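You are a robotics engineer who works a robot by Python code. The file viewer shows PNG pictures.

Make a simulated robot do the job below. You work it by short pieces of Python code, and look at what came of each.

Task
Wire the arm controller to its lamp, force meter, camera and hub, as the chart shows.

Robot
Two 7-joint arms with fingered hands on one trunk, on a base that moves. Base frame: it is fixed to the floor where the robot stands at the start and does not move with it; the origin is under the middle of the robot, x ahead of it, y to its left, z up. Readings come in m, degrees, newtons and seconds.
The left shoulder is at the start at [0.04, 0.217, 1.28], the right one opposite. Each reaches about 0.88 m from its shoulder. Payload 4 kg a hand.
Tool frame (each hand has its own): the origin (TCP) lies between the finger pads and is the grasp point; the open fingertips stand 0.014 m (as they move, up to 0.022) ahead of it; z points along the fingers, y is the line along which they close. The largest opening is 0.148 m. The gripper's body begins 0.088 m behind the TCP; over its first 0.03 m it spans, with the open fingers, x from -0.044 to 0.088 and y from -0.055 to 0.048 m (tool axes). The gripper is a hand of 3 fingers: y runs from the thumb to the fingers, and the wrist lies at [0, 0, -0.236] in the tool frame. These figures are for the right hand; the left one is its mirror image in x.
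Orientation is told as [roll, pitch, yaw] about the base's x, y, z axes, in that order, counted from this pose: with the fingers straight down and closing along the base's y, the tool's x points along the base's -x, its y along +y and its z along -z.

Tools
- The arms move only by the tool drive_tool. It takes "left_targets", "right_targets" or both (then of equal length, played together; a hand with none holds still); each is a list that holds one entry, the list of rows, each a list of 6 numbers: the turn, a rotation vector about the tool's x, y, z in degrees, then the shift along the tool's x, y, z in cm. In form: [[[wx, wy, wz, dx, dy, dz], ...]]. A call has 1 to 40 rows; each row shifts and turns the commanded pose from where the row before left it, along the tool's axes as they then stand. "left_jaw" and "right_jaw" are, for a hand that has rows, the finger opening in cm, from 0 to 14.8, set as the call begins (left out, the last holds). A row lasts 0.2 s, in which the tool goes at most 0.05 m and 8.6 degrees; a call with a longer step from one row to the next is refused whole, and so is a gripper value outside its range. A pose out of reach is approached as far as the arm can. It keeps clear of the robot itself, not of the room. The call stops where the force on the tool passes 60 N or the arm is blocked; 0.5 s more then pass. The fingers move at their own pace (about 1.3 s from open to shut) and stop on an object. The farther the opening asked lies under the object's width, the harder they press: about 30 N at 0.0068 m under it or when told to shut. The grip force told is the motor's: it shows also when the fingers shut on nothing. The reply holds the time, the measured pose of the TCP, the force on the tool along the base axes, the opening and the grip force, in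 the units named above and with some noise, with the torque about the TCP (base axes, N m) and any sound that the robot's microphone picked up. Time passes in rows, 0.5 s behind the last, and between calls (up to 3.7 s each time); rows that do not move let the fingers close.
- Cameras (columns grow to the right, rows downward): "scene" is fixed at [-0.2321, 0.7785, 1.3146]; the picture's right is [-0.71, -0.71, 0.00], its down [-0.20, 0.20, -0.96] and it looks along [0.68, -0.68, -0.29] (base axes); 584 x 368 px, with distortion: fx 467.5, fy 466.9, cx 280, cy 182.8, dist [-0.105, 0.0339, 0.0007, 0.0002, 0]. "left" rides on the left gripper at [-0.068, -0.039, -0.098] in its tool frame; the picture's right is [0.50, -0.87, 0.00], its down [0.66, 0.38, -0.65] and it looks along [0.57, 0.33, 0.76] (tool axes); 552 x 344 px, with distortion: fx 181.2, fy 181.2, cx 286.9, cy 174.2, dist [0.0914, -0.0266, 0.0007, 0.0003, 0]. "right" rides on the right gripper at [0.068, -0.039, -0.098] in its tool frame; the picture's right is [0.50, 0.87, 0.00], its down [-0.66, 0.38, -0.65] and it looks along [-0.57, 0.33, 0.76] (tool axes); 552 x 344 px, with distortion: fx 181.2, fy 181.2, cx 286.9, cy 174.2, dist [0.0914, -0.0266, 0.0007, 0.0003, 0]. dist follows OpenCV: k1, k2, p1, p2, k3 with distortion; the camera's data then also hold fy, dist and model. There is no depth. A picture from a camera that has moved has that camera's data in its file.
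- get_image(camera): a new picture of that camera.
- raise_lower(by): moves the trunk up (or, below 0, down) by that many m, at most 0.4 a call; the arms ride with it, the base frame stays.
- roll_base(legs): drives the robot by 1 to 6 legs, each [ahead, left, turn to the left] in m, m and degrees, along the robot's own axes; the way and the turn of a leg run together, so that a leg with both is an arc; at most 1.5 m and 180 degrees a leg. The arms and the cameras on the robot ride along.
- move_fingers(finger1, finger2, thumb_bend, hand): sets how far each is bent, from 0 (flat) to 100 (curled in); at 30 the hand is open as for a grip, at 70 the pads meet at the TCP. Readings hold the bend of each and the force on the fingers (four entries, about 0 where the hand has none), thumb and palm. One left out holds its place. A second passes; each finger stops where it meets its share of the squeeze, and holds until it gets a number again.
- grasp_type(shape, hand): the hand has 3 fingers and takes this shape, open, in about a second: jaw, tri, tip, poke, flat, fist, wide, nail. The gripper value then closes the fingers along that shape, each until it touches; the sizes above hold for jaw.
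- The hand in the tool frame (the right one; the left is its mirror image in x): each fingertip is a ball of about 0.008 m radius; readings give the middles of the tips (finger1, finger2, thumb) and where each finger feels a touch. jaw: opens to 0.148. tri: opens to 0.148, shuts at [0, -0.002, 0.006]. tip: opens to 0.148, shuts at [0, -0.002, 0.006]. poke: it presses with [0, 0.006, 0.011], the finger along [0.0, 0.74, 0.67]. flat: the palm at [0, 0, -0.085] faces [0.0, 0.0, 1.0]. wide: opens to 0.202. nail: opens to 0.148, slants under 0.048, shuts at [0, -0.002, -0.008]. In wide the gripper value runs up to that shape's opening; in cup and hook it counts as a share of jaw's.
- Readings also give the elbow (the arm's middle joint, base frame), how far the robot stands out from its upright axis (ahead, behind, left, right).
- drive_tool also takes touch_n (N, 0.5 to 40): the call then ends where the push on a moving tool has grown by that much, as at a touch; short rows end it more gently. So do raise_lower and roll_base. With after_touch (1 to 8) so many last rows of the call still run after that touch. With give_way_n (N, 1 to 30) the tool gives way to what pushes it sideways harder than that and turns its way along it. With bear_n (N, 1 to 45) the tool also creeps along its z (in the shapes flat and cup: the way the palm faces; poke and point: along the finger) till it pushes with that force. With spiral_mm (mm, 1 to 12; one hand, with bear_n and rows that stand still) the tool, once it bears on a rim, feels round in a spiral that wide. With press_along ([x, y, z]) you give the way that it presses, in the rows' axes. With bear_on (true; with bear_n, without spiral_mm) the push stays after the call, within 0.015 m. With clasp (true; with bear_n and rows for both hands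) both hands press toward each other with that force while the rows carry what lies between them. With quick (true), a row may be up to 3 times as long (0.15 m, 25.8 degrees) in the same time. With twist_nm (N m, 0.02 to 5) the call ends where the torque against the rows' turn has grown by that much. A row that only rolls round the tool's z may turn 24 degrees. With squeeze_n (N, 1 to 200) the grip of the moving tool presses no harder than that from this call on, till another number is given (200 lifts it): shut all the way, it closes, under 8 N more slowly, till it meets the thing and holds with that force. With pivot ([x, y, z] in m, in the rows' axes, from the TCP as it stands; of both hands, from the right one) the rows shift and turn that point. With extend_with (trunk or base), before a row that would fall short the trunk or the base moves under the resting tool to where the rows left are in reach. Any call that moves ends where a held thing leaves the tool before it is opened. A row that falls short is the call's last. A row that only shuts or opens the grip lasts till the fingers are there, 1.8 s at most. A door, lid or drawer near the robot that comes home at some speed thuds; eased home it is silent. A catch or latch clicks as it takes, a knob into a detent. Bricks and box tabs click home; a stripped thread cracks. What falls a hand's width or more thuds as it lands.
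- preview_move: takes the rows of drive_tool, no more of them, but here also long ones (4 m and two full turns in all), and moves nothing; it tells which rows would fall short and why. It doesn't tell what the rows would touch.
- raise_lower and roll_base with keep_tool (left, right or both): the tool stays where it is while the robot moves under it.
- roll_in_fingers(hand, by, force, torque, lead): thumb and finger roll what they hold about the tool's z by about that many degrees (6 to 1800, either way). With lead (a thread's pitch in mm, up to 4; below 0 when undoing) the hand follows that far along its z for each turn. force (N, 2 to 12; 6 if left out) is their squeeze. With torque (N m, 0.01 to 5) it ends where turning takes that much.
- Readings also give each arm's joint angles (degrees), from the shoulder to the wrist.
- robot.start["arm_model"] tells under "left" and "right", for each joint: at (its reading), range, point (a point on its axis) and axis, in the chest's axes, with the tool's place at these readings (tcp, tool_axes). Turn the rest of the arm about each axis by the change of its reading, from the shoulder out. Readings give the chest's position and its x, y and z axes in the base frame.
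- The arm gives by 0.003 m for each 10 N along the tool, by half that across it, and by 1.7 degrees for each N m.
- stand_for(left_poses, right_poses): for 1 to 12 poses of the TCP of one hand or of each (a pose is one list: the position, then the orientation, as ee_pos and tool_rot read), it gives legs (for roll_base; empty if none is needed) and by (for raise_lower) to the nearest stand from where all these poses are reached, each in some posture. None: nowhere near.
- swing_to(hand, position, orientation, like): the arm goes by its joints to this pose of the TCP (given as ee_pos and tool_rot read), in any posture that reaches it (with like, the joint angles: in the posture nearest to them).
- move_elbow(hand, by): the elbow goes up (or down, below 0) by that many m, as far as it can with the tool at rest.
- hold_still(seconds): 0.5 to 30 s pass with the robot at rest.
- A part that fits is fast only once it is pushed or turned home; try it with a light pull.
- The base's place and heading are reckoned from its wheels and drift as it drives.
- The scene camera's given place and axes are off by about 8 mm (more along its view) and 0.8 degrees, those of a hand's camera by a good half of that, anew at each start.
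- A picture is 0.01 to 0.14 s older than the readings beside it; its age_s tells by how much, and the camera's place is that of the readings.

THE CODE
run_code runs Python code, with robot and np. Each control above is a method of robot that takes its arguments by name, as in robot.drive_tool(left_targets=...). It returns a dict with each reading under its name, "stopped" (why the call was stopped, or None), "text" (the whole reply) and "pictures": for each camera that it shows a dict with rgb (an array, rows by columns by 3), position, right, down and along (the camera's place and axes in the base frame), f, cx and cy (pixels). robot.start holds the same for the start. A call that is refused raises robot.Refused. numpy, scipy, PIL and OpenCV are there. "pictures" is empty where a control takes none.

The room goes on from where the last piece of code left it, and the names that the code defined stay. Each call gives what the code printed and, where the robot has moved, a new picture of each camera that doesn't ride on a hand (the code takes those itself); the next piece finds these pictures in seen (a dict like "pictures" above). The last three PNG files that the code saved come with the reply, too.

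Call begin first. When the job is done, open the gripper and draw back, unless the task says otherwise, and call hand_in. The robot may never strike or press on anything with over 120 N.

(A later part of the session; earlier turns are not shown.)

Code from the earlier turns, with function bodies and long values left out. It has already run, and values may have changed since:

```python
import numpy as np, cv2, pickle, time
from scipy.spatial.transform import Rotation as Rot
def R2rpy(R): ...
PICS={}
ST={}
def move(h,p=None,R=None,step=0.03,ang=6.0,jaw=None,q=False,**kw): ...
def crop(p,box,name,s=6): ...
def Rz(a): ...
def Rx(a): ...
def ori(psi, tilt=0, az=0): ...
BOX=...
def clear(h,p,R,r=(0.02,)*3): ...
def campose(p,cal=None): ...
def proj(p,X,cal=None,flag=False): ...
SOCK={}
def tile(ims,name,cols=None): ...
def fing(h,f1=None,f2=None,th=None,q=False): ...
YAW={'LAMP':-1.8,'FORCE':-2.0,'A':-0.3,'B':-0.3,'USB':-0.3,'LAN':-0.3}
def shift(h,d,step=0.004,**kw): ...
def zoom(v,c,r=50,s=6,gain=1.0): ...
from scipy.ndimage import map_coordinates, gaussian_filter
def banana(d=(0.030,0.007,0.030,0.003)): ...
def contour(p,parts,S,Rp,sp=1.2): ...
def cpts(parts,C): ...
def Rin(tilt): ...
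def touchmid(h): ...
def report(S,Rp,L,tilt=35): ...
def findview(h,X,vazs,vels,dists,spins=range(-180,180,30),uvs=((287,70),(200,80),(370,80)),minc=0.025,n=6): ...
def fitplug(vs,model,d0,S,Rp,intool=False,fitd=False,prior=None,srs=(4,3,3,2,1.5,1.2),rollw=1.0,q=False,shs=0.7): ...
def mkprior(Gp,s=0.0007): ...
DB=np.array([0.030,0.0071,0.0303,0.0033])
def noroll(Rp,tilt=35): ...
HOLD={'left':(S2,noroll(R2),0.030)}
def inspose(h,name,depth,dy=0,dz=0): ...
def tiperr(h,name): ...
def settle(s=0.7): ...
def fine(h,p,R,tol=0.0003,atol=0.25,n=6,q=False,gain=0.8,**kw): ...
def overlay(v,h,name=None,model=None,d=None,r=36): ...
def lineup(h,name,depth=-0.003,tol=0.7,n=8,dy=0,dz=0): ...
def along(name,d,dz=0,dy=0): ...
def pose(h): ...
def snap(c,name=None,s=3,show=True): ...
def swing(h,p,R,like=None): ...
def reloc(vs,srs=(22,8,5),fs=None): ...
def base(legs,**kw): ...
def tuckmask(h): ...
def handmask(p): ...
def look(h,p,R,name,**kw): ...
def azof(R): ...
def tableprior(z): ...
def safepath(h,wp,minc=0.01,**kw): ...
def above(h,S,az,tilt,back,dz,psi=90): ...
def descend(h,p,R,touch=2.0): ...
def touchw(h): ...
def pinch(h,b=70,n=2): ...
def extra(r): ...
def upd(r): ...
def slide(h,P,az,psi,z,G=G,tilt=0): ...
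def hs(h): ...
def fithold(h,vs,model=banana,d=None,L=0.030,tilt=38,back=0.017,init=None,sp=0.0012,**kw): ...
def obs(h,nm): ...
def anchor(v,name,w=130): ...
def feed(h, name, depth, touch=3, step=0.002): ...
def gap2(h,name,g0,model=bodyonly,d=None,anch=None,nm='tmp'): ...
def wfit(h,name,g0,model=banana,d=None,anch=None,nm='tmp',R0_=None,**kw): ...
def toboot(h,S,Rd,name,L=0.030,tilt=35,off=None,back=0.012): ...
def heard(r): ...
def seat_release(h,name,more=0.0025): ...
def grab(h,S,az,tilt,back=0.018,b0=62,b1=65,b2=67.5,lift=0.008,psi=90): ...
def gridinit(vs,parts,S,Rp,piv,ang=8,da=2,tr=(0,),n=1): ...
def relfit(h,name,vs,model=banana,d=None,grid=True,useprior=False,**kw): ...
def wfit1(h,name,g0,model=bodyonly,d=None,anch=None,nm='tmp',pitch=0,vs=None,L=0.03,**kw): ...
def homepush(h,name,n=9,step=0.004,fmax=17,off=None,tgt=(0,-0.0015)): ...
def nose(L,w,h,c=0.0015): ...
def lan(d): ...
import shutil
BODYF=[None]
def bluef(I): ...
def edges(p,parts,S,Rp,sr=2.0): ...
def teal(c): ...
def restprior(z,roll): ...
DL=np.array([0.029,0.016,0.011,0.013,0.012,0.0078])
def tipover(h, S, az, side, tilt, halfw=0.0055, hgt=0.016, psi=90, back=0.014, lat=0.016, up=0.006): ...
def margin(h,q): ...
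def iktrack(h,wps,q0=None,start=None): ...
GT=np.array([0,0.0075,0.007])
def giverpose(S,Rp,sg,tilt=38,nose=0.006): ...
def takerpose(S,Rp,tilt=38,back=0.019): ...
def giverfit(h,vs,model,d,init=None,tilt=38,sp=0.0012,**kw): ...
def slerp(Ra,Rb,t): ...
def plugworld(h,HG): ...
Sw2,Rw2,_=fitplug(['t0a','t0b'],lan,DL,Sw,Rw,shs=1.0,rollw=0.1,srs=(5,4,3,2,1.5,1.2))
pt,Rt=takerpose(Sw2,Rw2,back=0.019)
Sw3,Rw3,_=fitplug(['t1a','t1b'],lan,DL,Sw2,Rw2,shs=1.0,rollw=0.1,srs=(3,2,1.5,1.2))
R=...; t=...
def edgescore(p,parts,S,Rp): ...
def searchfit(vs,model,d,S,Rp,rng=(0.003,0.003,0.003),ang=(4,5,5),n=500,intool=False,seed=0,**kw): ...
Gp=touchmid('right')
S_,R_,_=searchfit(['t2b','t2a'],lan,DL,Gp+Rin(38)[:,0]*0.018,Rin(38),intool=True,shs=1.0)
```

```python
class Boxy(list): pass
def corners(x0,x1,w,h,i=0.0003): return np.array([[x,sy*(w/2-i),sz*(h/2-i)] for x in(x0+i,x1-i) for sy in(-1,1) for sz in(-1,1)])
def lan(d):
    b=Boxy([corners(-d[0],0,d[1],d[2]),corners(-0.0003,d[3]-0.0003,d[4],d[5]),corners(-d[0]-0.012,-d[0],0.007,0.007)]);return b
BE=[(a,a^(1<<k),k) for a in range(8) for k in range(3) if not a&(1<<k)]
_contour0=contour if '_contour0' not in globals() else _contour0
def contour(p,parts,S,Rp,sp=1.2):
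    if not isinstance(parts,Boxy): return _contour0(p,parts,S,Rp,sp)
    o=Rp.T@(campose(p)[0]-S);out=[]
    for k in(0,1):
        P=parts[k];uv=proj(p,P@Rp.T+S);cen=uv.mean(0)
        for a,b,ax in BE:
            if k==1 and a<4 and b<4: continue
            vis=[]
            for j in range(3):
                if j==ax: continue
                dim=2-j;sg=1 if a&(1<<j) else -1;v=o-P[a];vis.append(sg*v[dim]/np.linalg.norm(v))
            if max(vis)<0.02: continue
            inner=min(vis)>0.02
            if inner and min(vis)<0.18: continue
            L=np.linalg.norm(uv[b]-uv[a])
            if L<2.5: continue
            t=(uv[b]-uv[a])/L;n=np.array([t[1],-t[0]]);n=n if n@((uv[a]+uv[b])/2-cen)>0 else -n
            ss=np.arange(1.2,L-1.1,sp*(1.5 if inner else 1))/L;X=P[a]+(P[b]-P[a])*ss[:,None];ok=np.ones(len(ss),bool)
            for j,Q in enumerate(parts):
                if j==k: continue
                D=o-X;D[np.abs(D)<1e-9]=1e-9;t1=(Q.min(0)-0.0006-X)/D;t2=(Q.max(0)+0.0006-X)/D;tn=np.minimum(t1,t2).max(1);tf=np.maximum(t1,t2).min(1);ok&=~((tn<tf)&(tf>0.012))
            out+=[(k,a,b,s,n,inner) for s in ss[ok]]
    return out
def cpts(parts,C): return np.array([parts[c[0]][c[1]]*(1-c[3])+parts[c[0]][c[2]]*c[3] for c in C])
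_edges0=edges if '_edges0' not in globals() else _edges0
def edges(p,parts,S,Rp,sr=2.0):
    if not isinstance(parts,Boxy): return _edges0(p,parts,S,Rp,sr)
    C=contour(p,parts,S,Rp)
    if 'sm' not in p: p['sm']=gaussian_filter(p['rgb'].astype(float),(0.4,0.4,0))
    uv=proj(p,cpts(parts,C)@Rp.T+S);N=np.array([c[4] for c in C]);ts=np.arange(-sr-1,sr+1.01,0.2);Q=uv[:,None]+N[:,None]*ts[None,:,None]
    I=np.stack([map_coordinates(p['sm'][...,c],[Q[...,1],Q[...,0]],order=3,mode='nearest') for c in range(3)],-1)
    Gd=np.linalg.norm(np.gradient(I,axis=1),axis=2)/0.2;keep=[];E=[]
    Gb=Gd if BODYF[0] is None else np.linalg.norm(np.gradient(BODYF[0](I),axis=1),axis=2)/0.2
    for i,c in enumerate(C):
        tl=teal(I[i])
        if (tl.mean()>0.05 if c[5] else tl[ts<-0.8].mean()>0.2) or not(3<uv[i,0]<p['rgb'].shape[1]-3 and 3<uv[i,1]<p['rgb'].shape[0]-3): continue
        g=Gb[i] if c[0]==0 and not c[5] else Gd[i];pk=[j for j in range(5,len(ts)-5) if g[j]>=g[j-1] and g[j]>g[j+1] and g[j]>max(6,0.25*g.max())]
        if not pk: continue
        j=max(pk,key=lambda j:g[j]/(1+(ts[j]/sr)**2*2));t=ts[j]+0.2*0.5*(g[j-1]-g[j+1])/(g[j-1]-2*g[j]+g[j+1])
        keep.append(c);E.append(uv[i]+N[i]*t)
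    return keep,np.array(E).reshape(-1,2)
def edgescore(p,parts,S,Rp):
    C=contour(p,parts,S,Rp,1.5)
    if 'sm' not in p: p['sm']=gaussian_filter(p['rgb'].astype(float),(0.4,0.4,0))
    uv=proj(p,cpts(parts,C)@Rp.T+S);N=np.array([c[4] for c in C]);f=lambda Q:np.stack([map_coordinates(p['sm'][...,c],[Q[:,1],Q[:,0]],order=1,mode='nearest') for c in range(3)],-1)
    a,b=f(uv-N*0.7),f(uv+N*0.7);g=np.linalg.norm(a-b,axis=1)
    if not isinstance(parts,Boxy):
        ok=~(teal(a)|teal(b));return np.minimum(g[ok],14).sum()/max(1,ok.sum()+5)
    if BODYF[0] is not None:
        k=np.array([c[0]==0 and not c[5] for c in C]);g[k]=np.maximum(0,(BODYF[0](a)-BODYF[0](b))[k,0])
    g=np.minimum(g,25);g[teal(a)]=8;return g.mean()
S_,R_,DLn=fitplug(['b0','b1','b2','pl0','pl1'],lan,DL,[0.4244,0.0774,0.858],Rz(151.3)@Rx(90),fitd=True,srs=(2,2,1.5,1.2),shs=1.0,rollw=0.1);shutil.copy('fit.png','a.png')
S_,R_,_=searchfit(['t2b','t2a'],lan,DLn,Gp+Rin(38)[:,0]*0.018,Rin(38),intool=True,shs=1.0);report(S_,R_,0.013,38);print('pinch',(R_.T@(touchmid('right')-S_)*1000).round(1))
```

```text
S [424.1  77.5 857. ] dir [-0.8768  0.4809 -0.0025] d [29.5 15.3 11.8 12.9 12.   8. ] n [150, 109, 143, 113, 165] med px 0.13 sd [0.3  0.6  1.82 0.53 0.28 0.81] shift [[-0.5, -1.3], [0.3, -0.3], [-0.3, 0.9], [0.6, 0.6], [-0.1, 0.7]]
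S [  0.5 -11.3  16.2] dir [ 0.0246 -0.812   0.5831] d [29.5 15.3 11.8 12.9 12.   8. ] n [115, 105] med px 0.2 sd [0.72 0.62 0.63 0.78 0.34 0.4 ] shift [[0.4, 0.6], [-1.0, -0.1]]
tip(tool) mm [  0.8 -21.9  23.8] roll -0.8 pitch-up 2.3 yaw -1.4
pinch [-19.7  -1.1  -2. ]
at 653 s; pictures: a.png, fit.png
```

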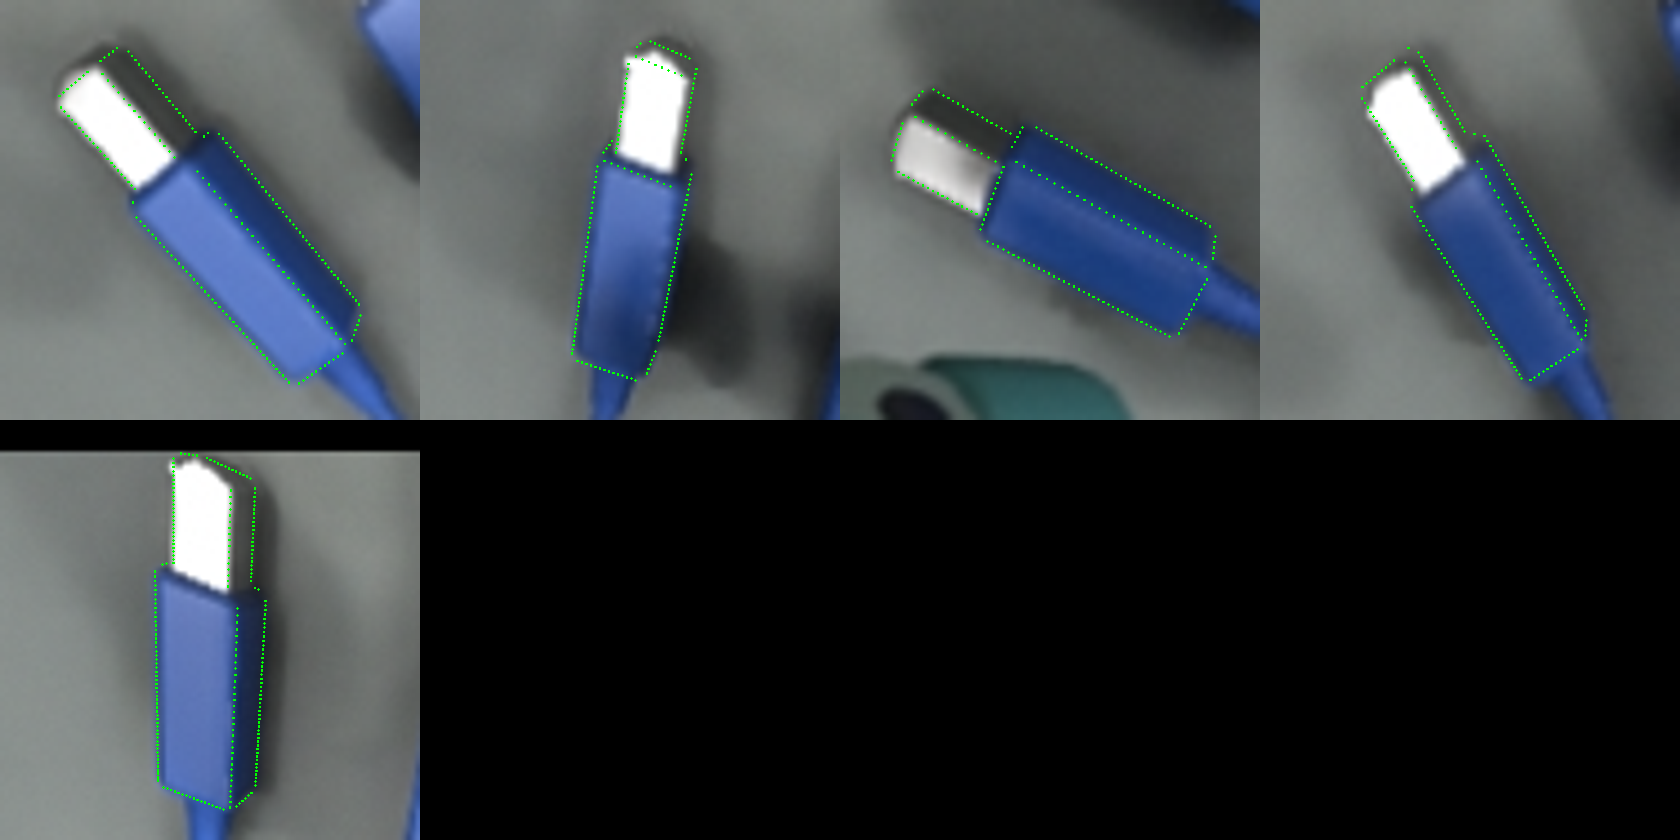

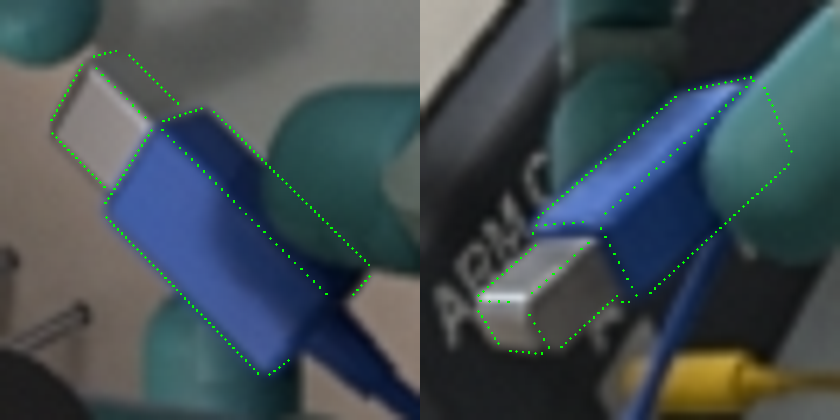

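```python
DL=DLn.copy();HOLD['right']=HOLD['right0']=(S_,R_,0.013)
p,R=inspose('right','LAN',-0.02);t,Rn=pose('right')
wp=[(t+[0,-0.06,0.0],Rn),([0.47,-0.3,0.97],slerp(Rn,R,0.6)),([0.485,-0.39,0.92],R),(p,R)]
safepath('right',wp,minc=0.005,step=0.02,ang=5);settle();hs('right');print(ST['right_joint angles'])
snap('scene','s',show=False);crop(PICS['s'],(180,130,460,310),'b.png',4)
V=findview('left',along('LAN',-0.015),[-45,-55,-65,-75],[10,20,30],[0.15,0.18,0.21],spins=range(60,220,20),minc=0.03)
```

```text
hand ('table', 0.035) arm ('table', 0.147) other arm 0.056 ik err 0.0001 q [  43.   28.  -67.  117.   55. -112.  -74.]
right t 657.0 pos [ 0.5067 -0.4026  0.9013] rpy [-35.5, -0.9, 91.1] F [0.2, 0.7, -0.4] T [-0.03, 0.01, -0.01] open 0.0373 g 9.7 | stopped: None
  ff [9.4, 9.3] bend [66.0, 67.0] tips [[14.5, 4.7, 5.4], [-11.7, 6.0, 6.0]] touch [[9.1, 5.1, 6.1], [-6.9, 6.9, 6.4]] sep 16.1 z [0.8924, 0.8914] F [0.6, -0.1, 0.2]
[42.8, 28.0, -66.8, 117.7, 54.9, -113.0, -73.7]
at 658 s; pictures: scene, b.png
```

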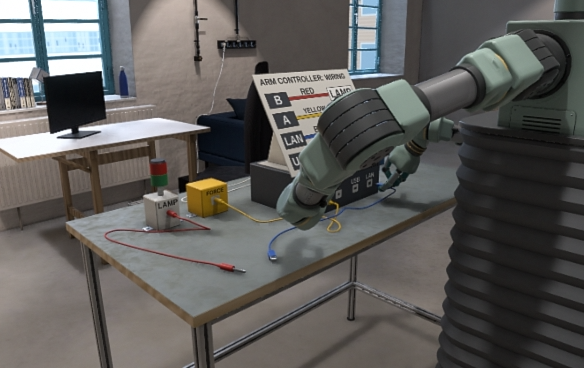

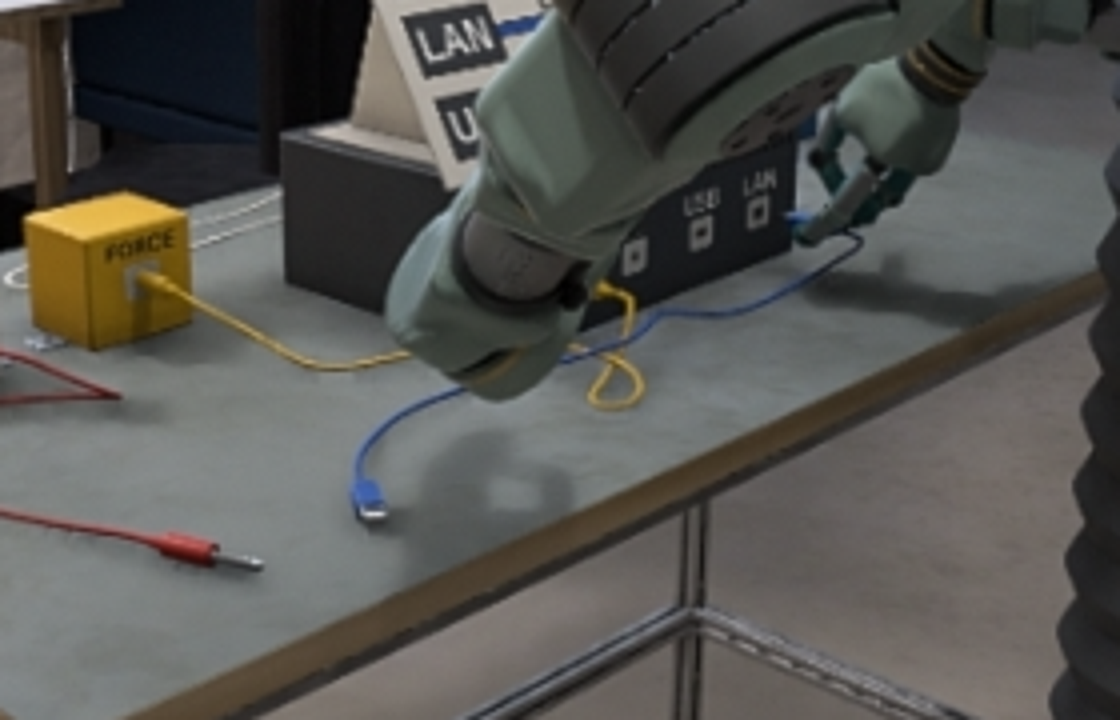

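```python
print(ST['left_joint angles'])
t,R=pose('left');R1=ori(100,30,-20)
safepath('left',[([0.46,-0.02,1.01],slerp(R,R1,0.5)),([0.47,-0.05,1.0],R1)]);print(ST['left_joint angles'],ST['left_elbow'])
V=findview('left',along('LAN',-0.015),[-45,-55,-65,-75],[10,20,30],[0.15,0.18,0.21,0.24],spins=range(40,220,20),minc=0.028)
```

```text
[48.3, 75.6, -90.7, 101.5, -139.1, -46.5, -44.2]
hand ('table', 0.1) arm ('table', 0.127) other arm 0.264 ik err 0.0002 q [ 73.  64. -85. 130.  77. -79. -97.]
left t 662.5 pos [ 0.473  -0.0508  0.9988] rpy [-29.8, 4.6, 78.3] F [0.0, -0.6, 0.6] T [0.01, -0.01, 0.01] open 0.0368 g 0.0 | stopped: None
[75.0, 65.1, -87.5, 130.9, 76.0, -77.8, -96.0] [0.2182, 0.2301, 1.2321]
(-65, 10, 0.21, 200, (200, 80), np.float64(0.034), np.float64(0.045), array([ 24.,  29., -55., 116.,   2., -41., -34.])) [ 0.52  -0.311  0.979] [  5.  79. 148.]
(-65, 10, 0.24, 200, (287, 70), np.float64(0.063), np.float64(0.039), array([ 39.,  41., -68., 116.,  44., -28., -61.])) [ 0.476 -0.305  0.969] [ 19.  68. 140.]
(-75, 10, 0.24, 200, (370, 80), np.float64(0.046), np.float64(0.042), array([  57.,   39.,  -78.,   96.,  131.,  -49., -126.])) [ 0.457 -0.296  0.955] [ 29.  57. 120.]
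(-65, 10, 0.24, 180, (287, 70), np.float64(0.046), np.float64(0.049), array([ 46.,  43., -72., 111.,  64., -23., -59.])) [ 0.493 -0.297  0.972] [ 51.  55. 172.]
(-75, 10, 0.24, 200, (287, 70), np.float64(0.037), np.float64(0.055), array([  52.,   43.,  -79.,  106.,   96.,  -17., -113.])) [ 0.494 -0.295  0.969] [ 19.  68. 130.]
(-55, 10, 0.24, 160, (287, 70), np.float64(0.044), np.float64(0.045), array([ 37.,  41., -63., 114.,  49., -29., -23.])) [ 0.491 -0.296  0.969] [  64.   37. -165.]
at 662 s; pictures: scene
```

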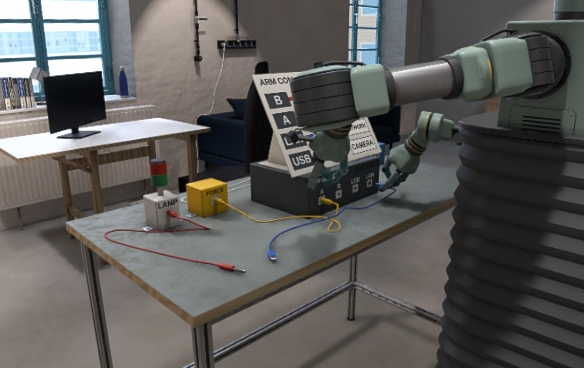

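```python
BOX['yplug']=([0.49,-0.185,0.85],[0.56,-0.16,0.903]);BOX['yloop']=([0.42,-0.22,0.85],[0.5,-0.1,0.89])
BOX['fplug']=([0.72,0.02,0.85],[0.78,0.04,0.903]);BOX['lplug']=([0.72,0.17,0.85],[0.78,0.19,0.903])
pv,Rv=V[1][9]+[0,0,0.008],V[1][10]
safepath('left',[([0.46,-0.2,1.02],slerp(pose('left')[1],Rv,0.7)),(pv,Rv)],minc=0.012);settle()
def relfit(h,name,vs,model=banana,d=None,grid=True,useprior=False,**kw):
    d=DB if d is None else d
    for v in vs:
        if 'anch' not in PICS[v]: anchor(v,name,130 if model is banana else 170)
    t,R=PICS[vs[0]]['tcp'];S,Rp,L=HOLD.get(h+'0',HOLD[h]);e=PICS[vs[0]].get('anch',np.zeros(3));Gw=R@touchmid(h)+t+e
    pr=mkprior(Gw,0.0012) if len(vs)==1 or useprior else None
    Sw,Rw=R@S+t+e,R@Rp
    if model is banana:
        if grid: Sw,Rw=gridinit(vs,model(d),Sw,Rw,Sw+Rw[:,0]*((Gw-Sw)@Rw[:,0]),tr=(-0.0015,0,0.0015))
        Sw,Rw,_=fitplug(vs,model,d,Sw,Rw,shs=0.15,prior=pr,srs=(1.6,1.4,1.2,1.2),**kw)
    else:
        if len(vs)==1:
            S0_,R0_=Sw.copy(),Rw.copy();pr=lambda S,R:np.r_[(S-S0_)/0.0007,Rot.from_matrix(R0_.T@R).as_rotvec(degrees=True)/1.5]
        Sw,Rw,_=searchfit(vs,model,d,Sw,Rw,rng=(0.002,0.002,0.002),ang=(3,3,3),n=300 if grid else 0,shs=0.15,prior=pr,**kw)
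    Rp=R.T@Rw;HOLD[h+'0']=(R.T@(Sw-t-e),Rp,L);HOLD[h]=(R.T@(Sw-t),noroll(Rp) if model is banana else Rp,L)
    eul=Rot.from_matrix(Rz(YAW[name]).T@Rw).as_euler('xyz',degrees=True)
    print('tip rel socket',tiperr(h,name).round(1),'roll %.1f pitch-up %.1f yaw %.1f'%(eul[0],-eul[1],eul[2]),'in hand:',end=' ');report(HOLD[h+'0'][0],Rp,L,38)
lineup('right','LAN',-0.010,tol=2);settle(0.5)
vs=obs('right','h1');relfit('right','LAN',vs,lan,DL)
tile([overlay(vs[0],'right','LAN',lan,DL),overlay(vs[1],'right','LAN',lan,DL,r=25)],'a.png')
```

```text
hand ('yloop', 0.034) arm ('yloop', 0.118) other arm 0.038 ik err 0.0 q [ 39.  41. -66. 117.  46. -29. -61.]
left t 666.4 pos [ 0.4782 -0.3036  0.9808] rpy [19.7, 68.4, 140.5] F [0.5, 0.1, 0.2] T [-0.01, 0.01, -0.01] open 0.0373 g 0.1 | stopped: None
[[-9.2, -1.3, -0.9], [1.3, 0.2, -0.8]]
h1a anchor mm [1.1 0.2 0.7] hole [13.4  9.6]
h1b anchor mm [-0.8 -0.6  0.8] hole [13.2  9.4]
S [ 535.4 -402.5  894.6] dir [ 0.9985  0.0432 -0.0323] d [29.5 15.3 11.8 12.9 12.   8. ] n [111, 61] med px 0.15 sd [0.15 0.18 0.16 0.79 0.67 0.57] shift [[0.1, 0.0], [0.1, 0.0]]
tip rel socket [-8.3  0.9 -0.7] roll -0.3 pitch-up -1.9 yaw 2.8 in hand: tip(tool) mm [  0.4 -21.   24.2] roll -1.3 pitch-up 0.4 yaw 1.1
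at 670 s; pictures: scene, fit.png, a.png
```

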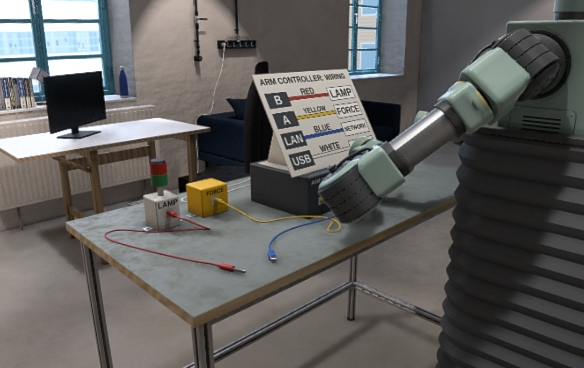

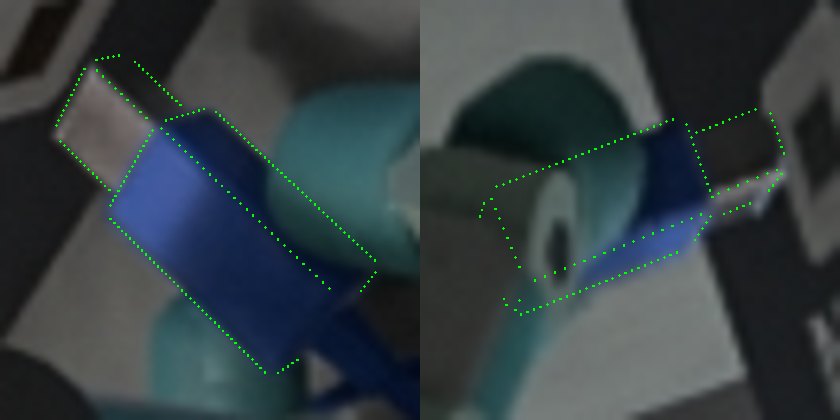

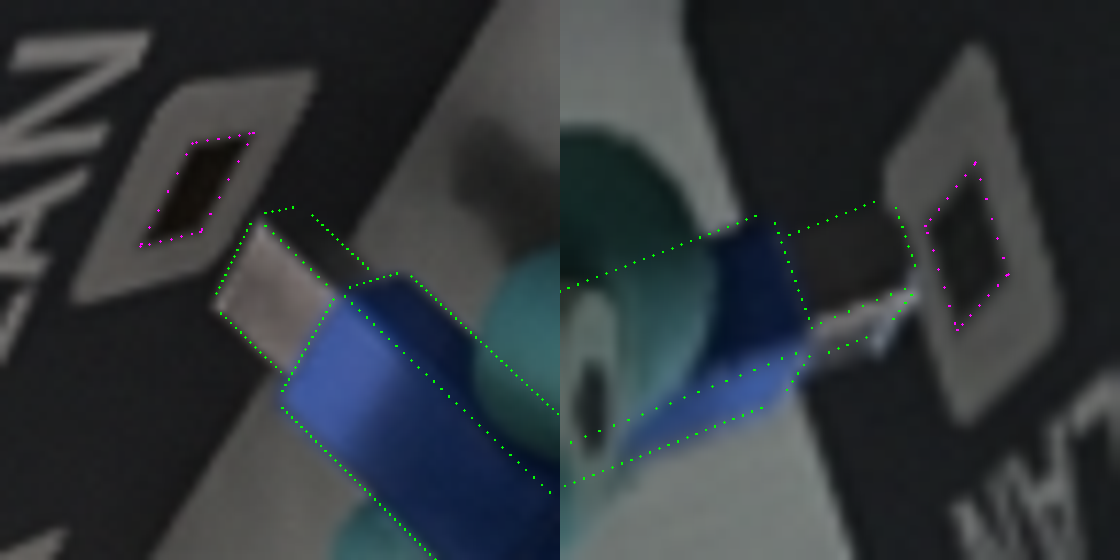

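```python
def blend(h,Rother,w=0.5,dzw=0):
    S,Rp,L=HOLD[h];tip=S+Rp[:,0]*L+pose(h)[1].T@np.array([0,0,dzw]);R1=slerp(Rp,Rother,w);HOLD[h]=(tip-R1[:,0]*L,R1,L)
blend('right',R_,0.5,0.0004)
lineup('right','LAN',-0.003,tol=0.6)
feed('right','LAN',0.005);hs('right')
vs=obs('right','h2');tile([overlay(vs[0],'right','LAN',lan,DL),overlay(vs[1],'right','LAN',lan,DL,r=25)],'a.png')
```

```text
[[-5.3, 0.9, -0.3], [-1.5, 0.6, -0.2], [1.0, 0.4, -0.1]]
tip [4.4 0.2 0.3] F [-0.85, 0.08, 0.33] ff [4.1, 3.7]
  ff [4.1, 3.7] bend [65.0, 64.0] tips [[12.2, 9.4, 7.5], [-16.4, 10.1, 7.1]] touch [[6.6, 9.1, 7.4], [-9.8, 8.5, 6.8]] sep 16.4 z [0.8895, 0.8907] F [1.1, -0.2, -0.1]
at 674 s; pictures: scene, a.png
```

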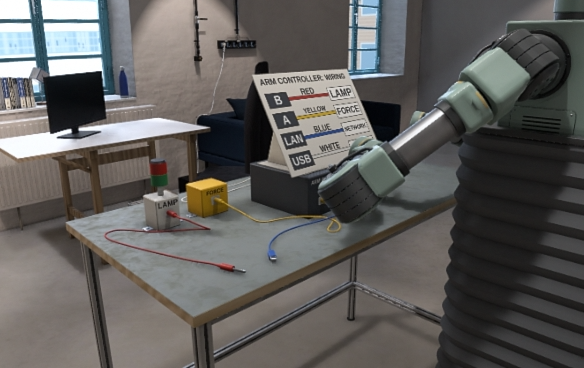

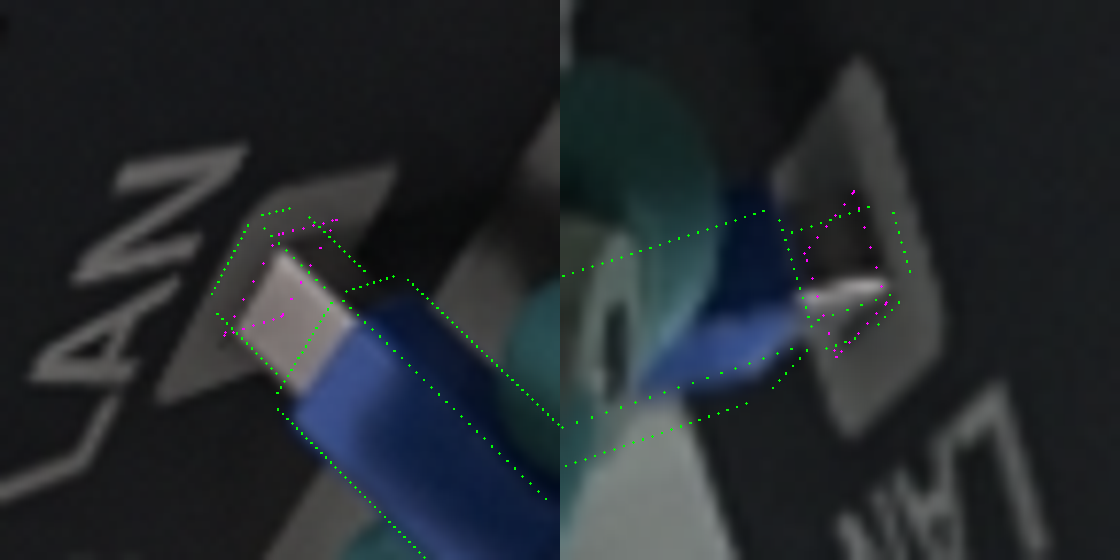

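```python
AN=[PICS['h1a']['anch'],PICS['h1b']['anch']]
def useanch(vs,AN):
    for v,e in zip(vs,AN): PICS[v]['position']=PICS[v]['position']+e;PICS[v]['anch']=e
useanch(vs,AN)
S0_,R0_,L_=HOLD['right0'];HOLD['right0']=(S0_+touchmid('right')-np.array([1.1,5.9,6.2])/1000,R0_,L_)
relfit('right','LAN',vs,lan,DL)
tile([zoom(vs[0],proj(PICS[vs[0]],along('LAN',-0.01)),30,9,2.5),zoom(vs[1],proj(PICS[vs[1]],along('LAN',-0.008)),18,15,2.5)],'a.png')
```

```text
S [ 547.2 -401.   894.2] dir [ 0.9998 -0.011   0.0147] d [29.5 15.3 11.8 12.9 12.   8. ] n [112, 45] med px 0.18 sd [0.17 0.19 0.19 0.83 0.85 0.62] shift [[-0.0, -0.0], [-0.0, -0.0]]
tip rel socket [ 3.6  1.8 -0.5] roll 2.6 pitch-up 0.8 yaw -0.3 in hand: tip(tool) mm [ -1.1 -20.   24. ] roll 1.3 pitch-up 2.2 yaw -0.3
at 674 s; pictures: fit.png, a.png
```

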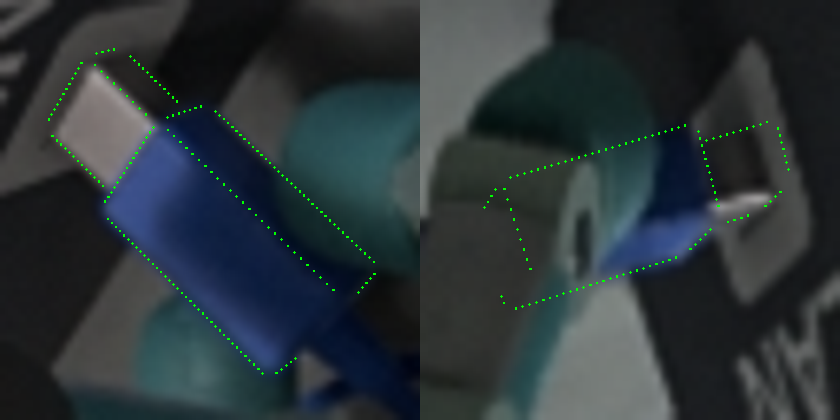

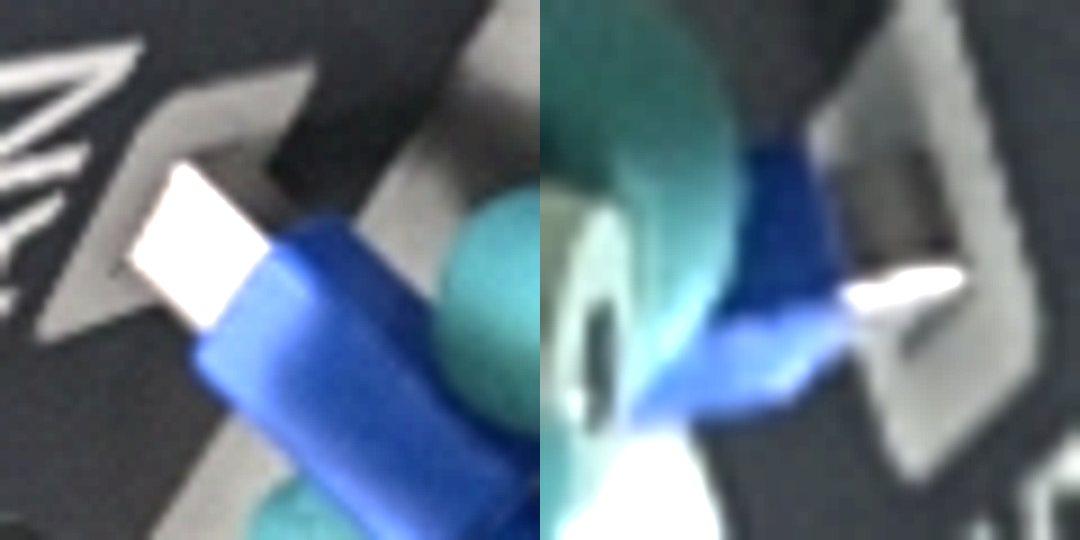

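```python
shift('right',[-0.008,0,0],step=0.002,q=True);settle(0.5);hs('right')
fing('right',70.5,70.5,q=True);hs('right');settle(0.5);hs('right')
vs=obs('right','h3')
S0_,R0_,L_=HOLD['right0'];Gp=touchmid('right');HOLD['right0']=(Gp+R0_@np.array([0.019,0,0.0015]),R0_,L_)
useanch(vs,AN);relfit('right','LAN',vs,lan,DL)
tile([zoom(vs[0],proj(PICS[vs[0]],along('LAN',-0.012)),30,9,2.5),zoom(vs[1],proj(PICS[vs[1]],along('LAN',-0.01)),18,15,2.5)],'a.png')
```

```text
ff [7.0, 7.0] bend [67.0, 64.0] tips [[11.3, 7.2, 5.6], [-15.3, 10.0, 6.3]] touch [[5.8, 8.1, 6.5], [-10.6, 9.0, 5.7]] sep 16.4 z [0.8914, 0.8919] F [1.2, 0.1, -0.1]
  ff [5.2, 5.4] bend [68.0, 62.0] tips [[9.1, 3.5, 8.5], [-18.0, 5.0, 11.1]] touch [[4.4, 3.0, 9.5], [-11.8, 4.7, 9.6]] sep 16.3 z [0.8922, 0.8914] F [0.3, 0.3, -0.4]
  ff [5.3, 5.5] bend [68.0, 62.0] tips [[9.1, 3.5, 8.5], [-18.0, 5.0, 11.1]] touch [[3.6, 2.6, 9.8], [-12.3, 4.9, 10.2]] sep 16.1 z [0.8922, 0.8908] F [0.1, 0.0, 0.1]
S [ 544.2 -397.9  891.6] dir [ 0.9995  0.0188 -0.0241] d [29.5 15.3 11.8 12.9 12.   8. ] n [120, 64] med px 0.2 sd [0.15 0.19 0.16 0.8  0.51 0.65] shift [[-0.1, -0.0], [-0.1, -0.0]]
tip rel socket [ 0.6  5.2 -3.6] roll -10.6 pitch-up -1.4 yaw 1.4 in hand: tip(tool) mm [ -4.6 -22.6  30.6] roll -11.8 pitch-up 0.2 yaw 1.3
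at 677 s; pictures: scene, fit.png, a.png
```

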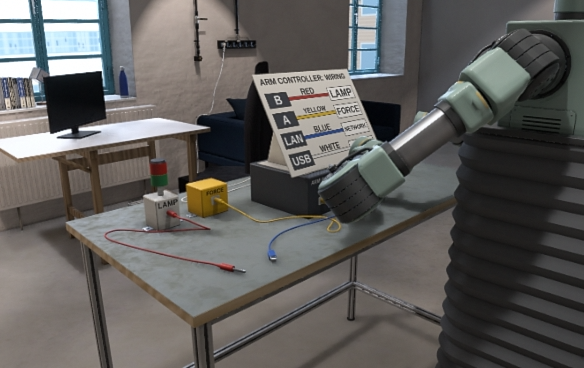

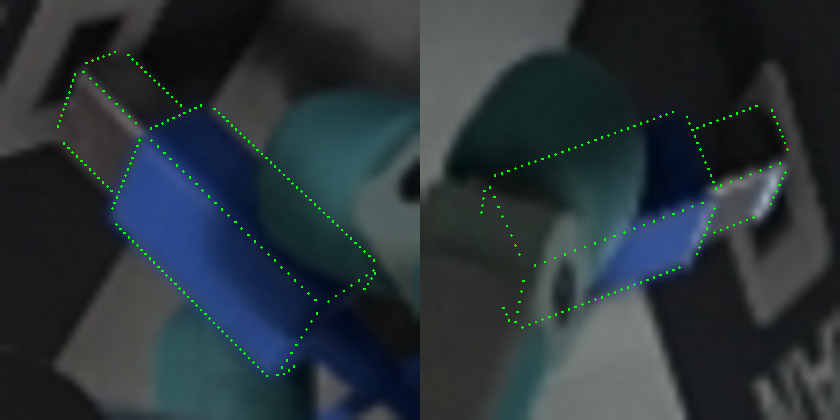

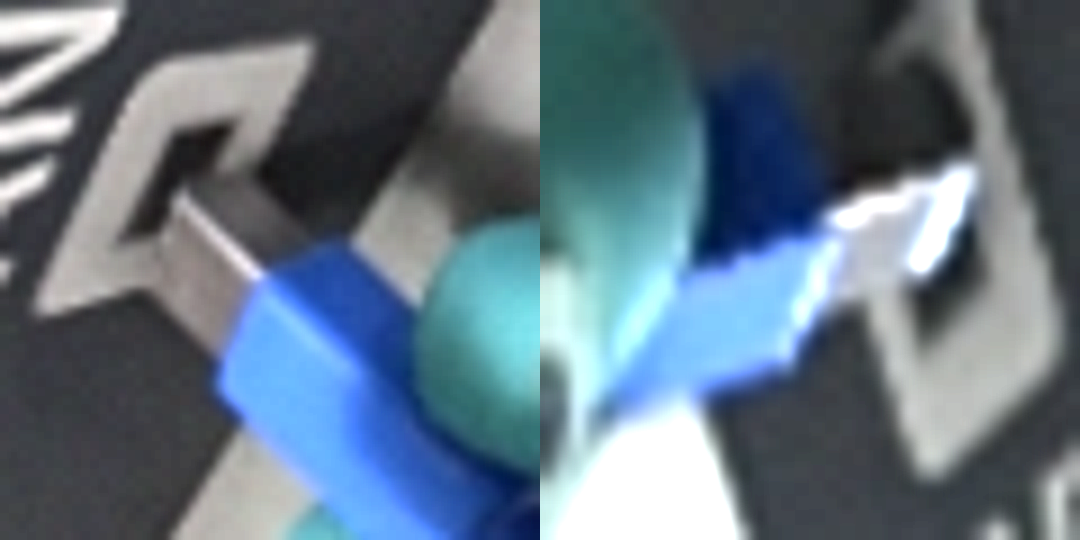

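```python
h='right'
shift(h,[-0.008,0,0],step=0.003,q=True);settle(0.5);hs(h)
print(tiperr(h,'LAN'))
p,R=inspose(h,'LAN',-0.007);print(p,R2rpy(R),R2rpy(pose(h)[1]));print(clear(h,p,R))
lineup(h,'LAN',-0.007);settle(0.5);hs(h)
vs=obs(h,'u0');relfit(h,'LAN',vs,lan,DL)
tile([overlay(v,h,'LAN',lan,DL) for v in vs],'ov.png')
```

```text
ff [5.4, 5.4] bend [68.0, 62.0] tips [[9.1, 3.5, 8.5], [-18.0, 5.0, 11.1]] touch [[4.2, 3.4, 10.2], [-12.1, 4.6, 9.9]] sep 16.3 z [0.8913, 0.8912] F [-0.5, -0.2, -0.2]
[-8.3361  5.2672 -3.6976]
[ 0.5119 -0.4085  0.9035] [-37.5296 -11.8041  88.3365] [-36.4     -1.2     89.7123]
('ctrl', np.float64(0.0157))
[[-1.3, 5.3, -3.7], [1.3, 0.8, 0.5], [1.1, -0.6, -1.5], [-0.5, -1.1, 1.3], [0.3, 0.8, 1.4], [0.1, 0.5, -0.2], [-0.3, 0.1, -0.1]]
  ff [5.4, 5.5] bend [68.0, 62.0] tips [[8.6, 1.4, 9.0], [-18.0, 5.0, 11.1]] touch [[4.3, 3.0, 9.9], [-11.8, 4.6, 9.9]] sep 16.2 z [0.8927, 0.895] F [0.4, 0.0, 0.4]
u0a anchor mm [0.1 0.3 0.3] hole [13.2  9.2]
u0b anchor mm [-0.7 -0.6  0.8] hole [13.8  9.4]
S [ 536.8 -403.5  894.7] dir [ 0.9991 -0.0361  0.0231] d [29.5 15.3 11.8 12.9 12.   8. ] n [98, 52] med px 0.13 sd [0.16 0.23 0.17 0.71 0.82 0.94] shift [[0.0, 0.0], [0.0, 0.0]]
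tip rel socket [-6.8 -1.   0.1] roll 0.2 pitch-up 1.3 yaw -1.8 in hand: tip(tool) mm [ -3.6 -24.6  30.5] roll -11.4 pitch-up 2.1 yaw -0.0
at 685 s; pictures: scene, fit.png, ov.png
```

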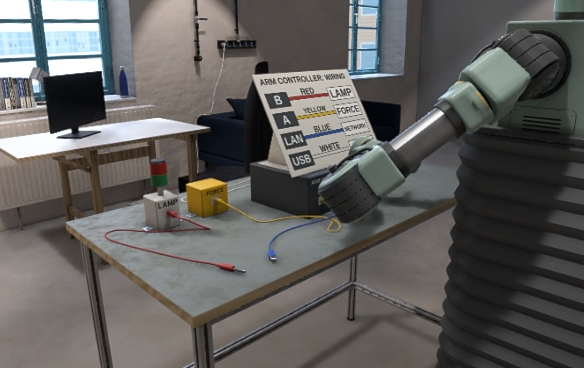

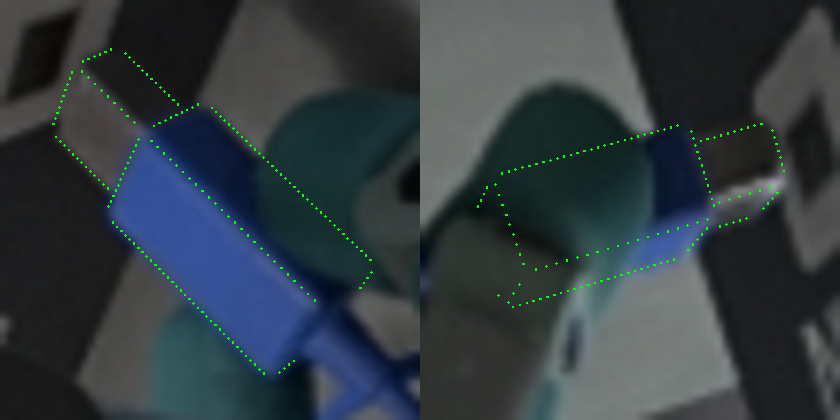

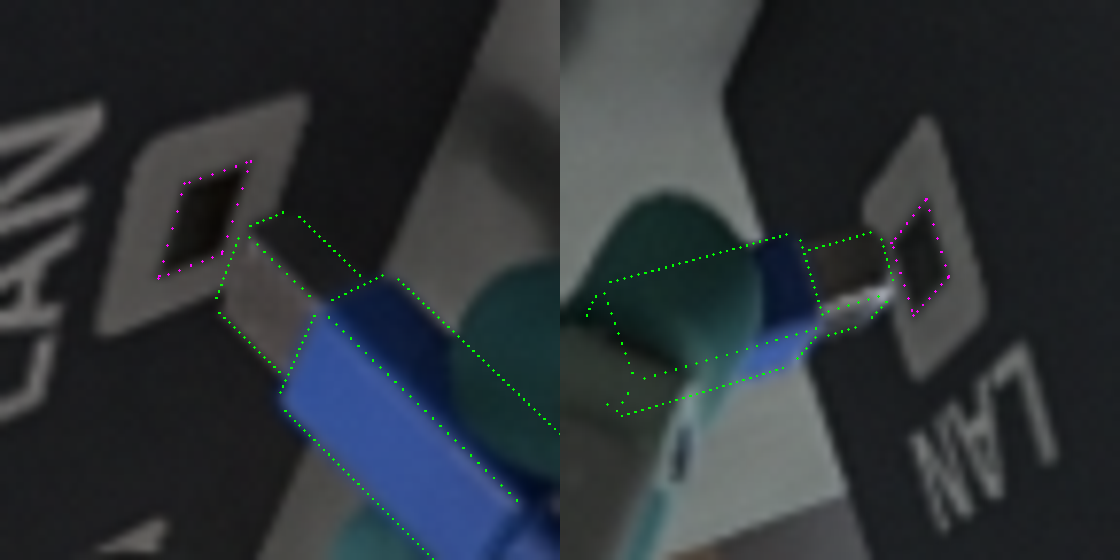

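```python
AN=[PICS[v]['anch'] for v in vs]
lineup(h,'LAN',-0.0025,tol=0.5);settle(0.5);hs(h)
vs=obs(h,'u1');useanch(vs,AN);relfit(h,'LAN',vs,lan,DL,grid=False)
tile([overlay(v,h,'LAN',lan,DL) for v in vs],'ov.png')
```

```text
[[-4.3, -1.0, 0.1], [1.8, -1.1, -1.6], [-2.3, 1.8, 0.6], [0.4, -1.7, -0.9], [0.6, 0.1, 1.4], [1.5, 0.8, 0.2], [-1.2, -0.5, 0.3], [-0.3, 0.9, -0.0]]
  ff [5.3, 5.3] bend [68.0, 62.0] tips [[8.6, 1.4, 9.0], [-18.0, 5.0, 11.1]] touch [[4.0, 2.8, 10.4], [-11.4, 5.1, 9.7]] sep 15.6 z [0.8928, 0.8951] F [0.7, -0.6, 0.1]
S [ 541.  -403.2  893.7] dir [ 0.9985 -0.046   0.0291] d [29.5 15.3 11.8 12.9 12.   8. ] n [108, 51] med px 0.16 sd [0.16 0.23 0.17 0.71 0.82 0.9 ] shift [[0.1, 0.0], [0.1, 0.0]]
tip rel socket [-2.6 -0.9 -0.9] roll 0.5 pitch-up 1.7 yaw -2.3 in hand: tip(tool) mm [ -2.2 -24.3  30.5] roll -10.8 pitch-up 4.2 yaw -1.9
at 692 s; pictures: scene, fit.png, ov.png
```

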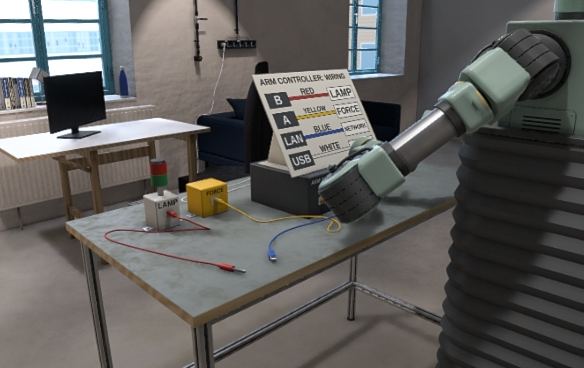

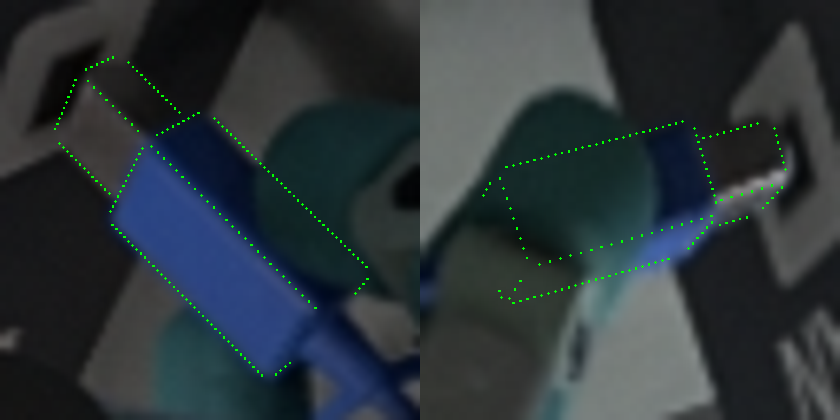

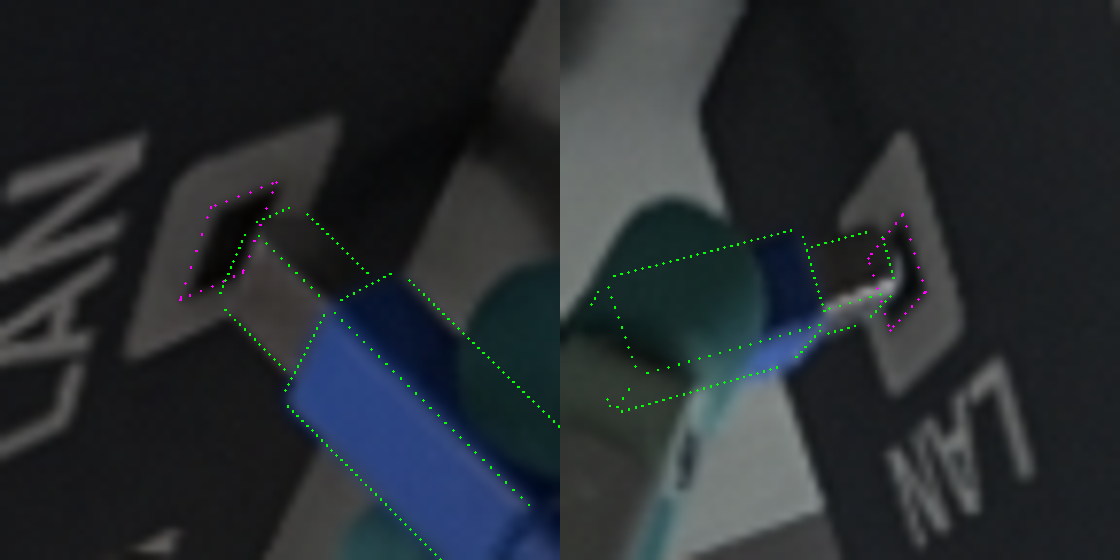

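```python
def poke_in(h,name,depth=0.004,tries=4,touch=1.6,out=-0.003,tol=0.6):
    for i in range(tries):
        lineup(h,name,out,tol=tol,n=6)
        r=feed(h,name,depth,touch=touch,step=0.001)
        e=tiperr(h,name)
        print(' stopped',r['stopped'],heard(r))
        if e[0]>2.5: return True
        shift(h,Rz(YAW[name])@np.array([out-e[0]/1000,0,0]),step=0.002,q=True)
    return False
ok=poke_in(h,'LAN',tries=1);hs(h)
vs=obs(h,'u2');useanch(vs,AN);relfit(h,'LAN',vs,lan,DL,grid=False)
tile([overlay(v,h,'LAN',lan,DL) for v in vs],'ov.png')
```

```text
[[0.4, -0.9, -0.9], [0.3, -1.4, -1.4], [1.5, -0.5, -0.3], [-1.5, -0.3, 0.6], [0.1, 0.2, 1.0], [0.4, 2.6, -0.8]]
  >> ['stopped in row 9 (right hand): the force on the tool changed by as much as was asked; the commanded pose now l']
tip [ 3.3 -0.5 -1.3] F [0.14, -0.1, 0.05] ff [5.6, 5.6]
 stopped stopped in row 9 (right hand): the force on the tool changed by as much as was asked; the commanded pose now lies on the row's line, as far along as the tool got []
  ff [5.6, 5.6] bend [68.0, 62.0] tips [[9.2, 3.3, 9.2], [-18.0, 5.0, 11.1]] touch [[3.8, 3.2, 9.4], [-13.1, 4.3, 9.9]] sep 16.9 z [0.8941, 0.8962] F [-1.0, 0.3, -0.4]
S [ 545.9 -401.9  895.8] dir [ 0.9925  0.0776 -0.0948] d [29.5 15.3 11.8 12.9 12.   8. ] n [110, 43] med px 0.17 sd [0.17 0.25 0.17 0.72 0.69 0.79] shift [[0.0, -0.0], [0.0, 0.0]]
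tip rel socket [ 2.2  2.  -0.3] roll 0.4 pitch-up -5.4 yaw 4.8 in hand: tip(tool) mm [ -4.9 -23.7  29.5] roll -10.6 pitch-up -2.1 yaw 2.0
at 700 s; pictures: scene, fit.png, ov.png
```

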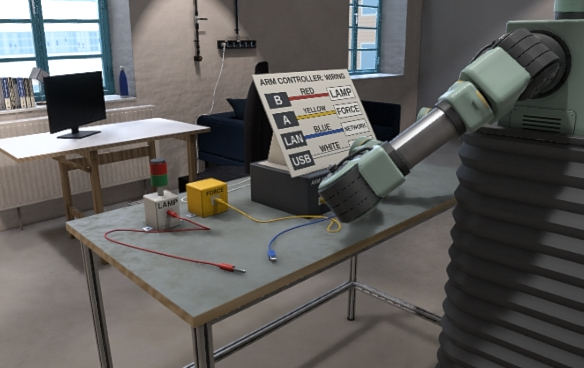

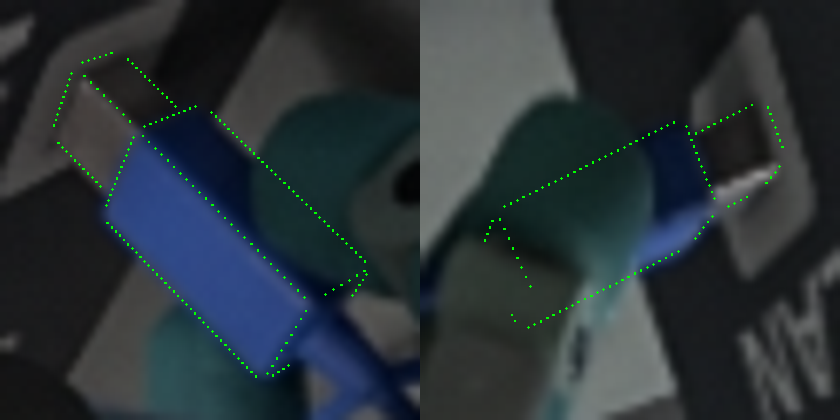

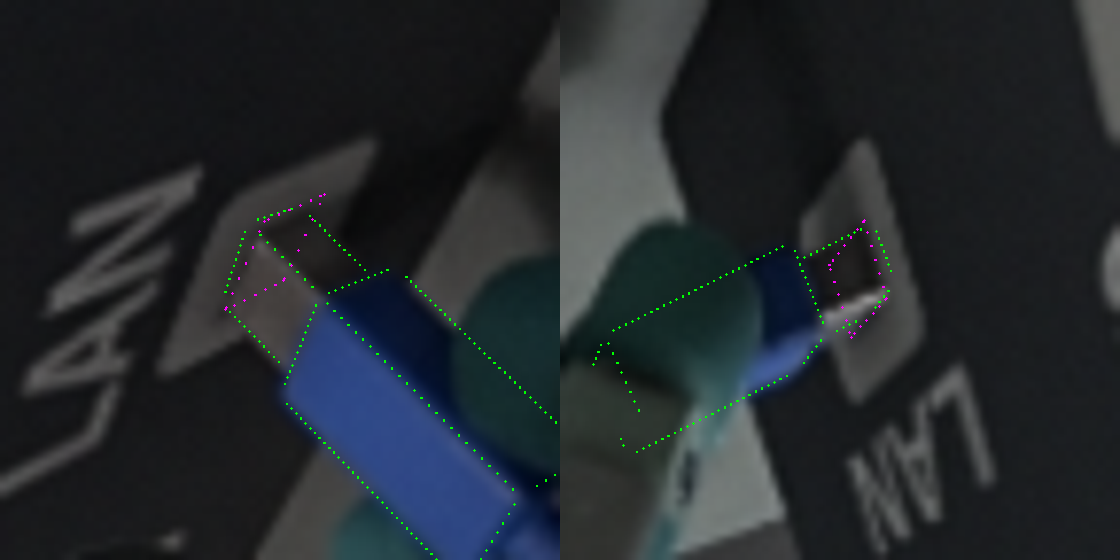

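```python
tile([zoom(v,proj(PICS[v],SOCK['LAN']+[-0.012,0,0]),r=35,s=8,gain=2.0) for v in vs],'z.png')
print(touchw(h))
```

```text
[array([ 0.5254, -0.4108,  0.8941]), array([ 0.5244, -0.394 ,  0.8962]), None]
at 700 s; pictures: z.png
```

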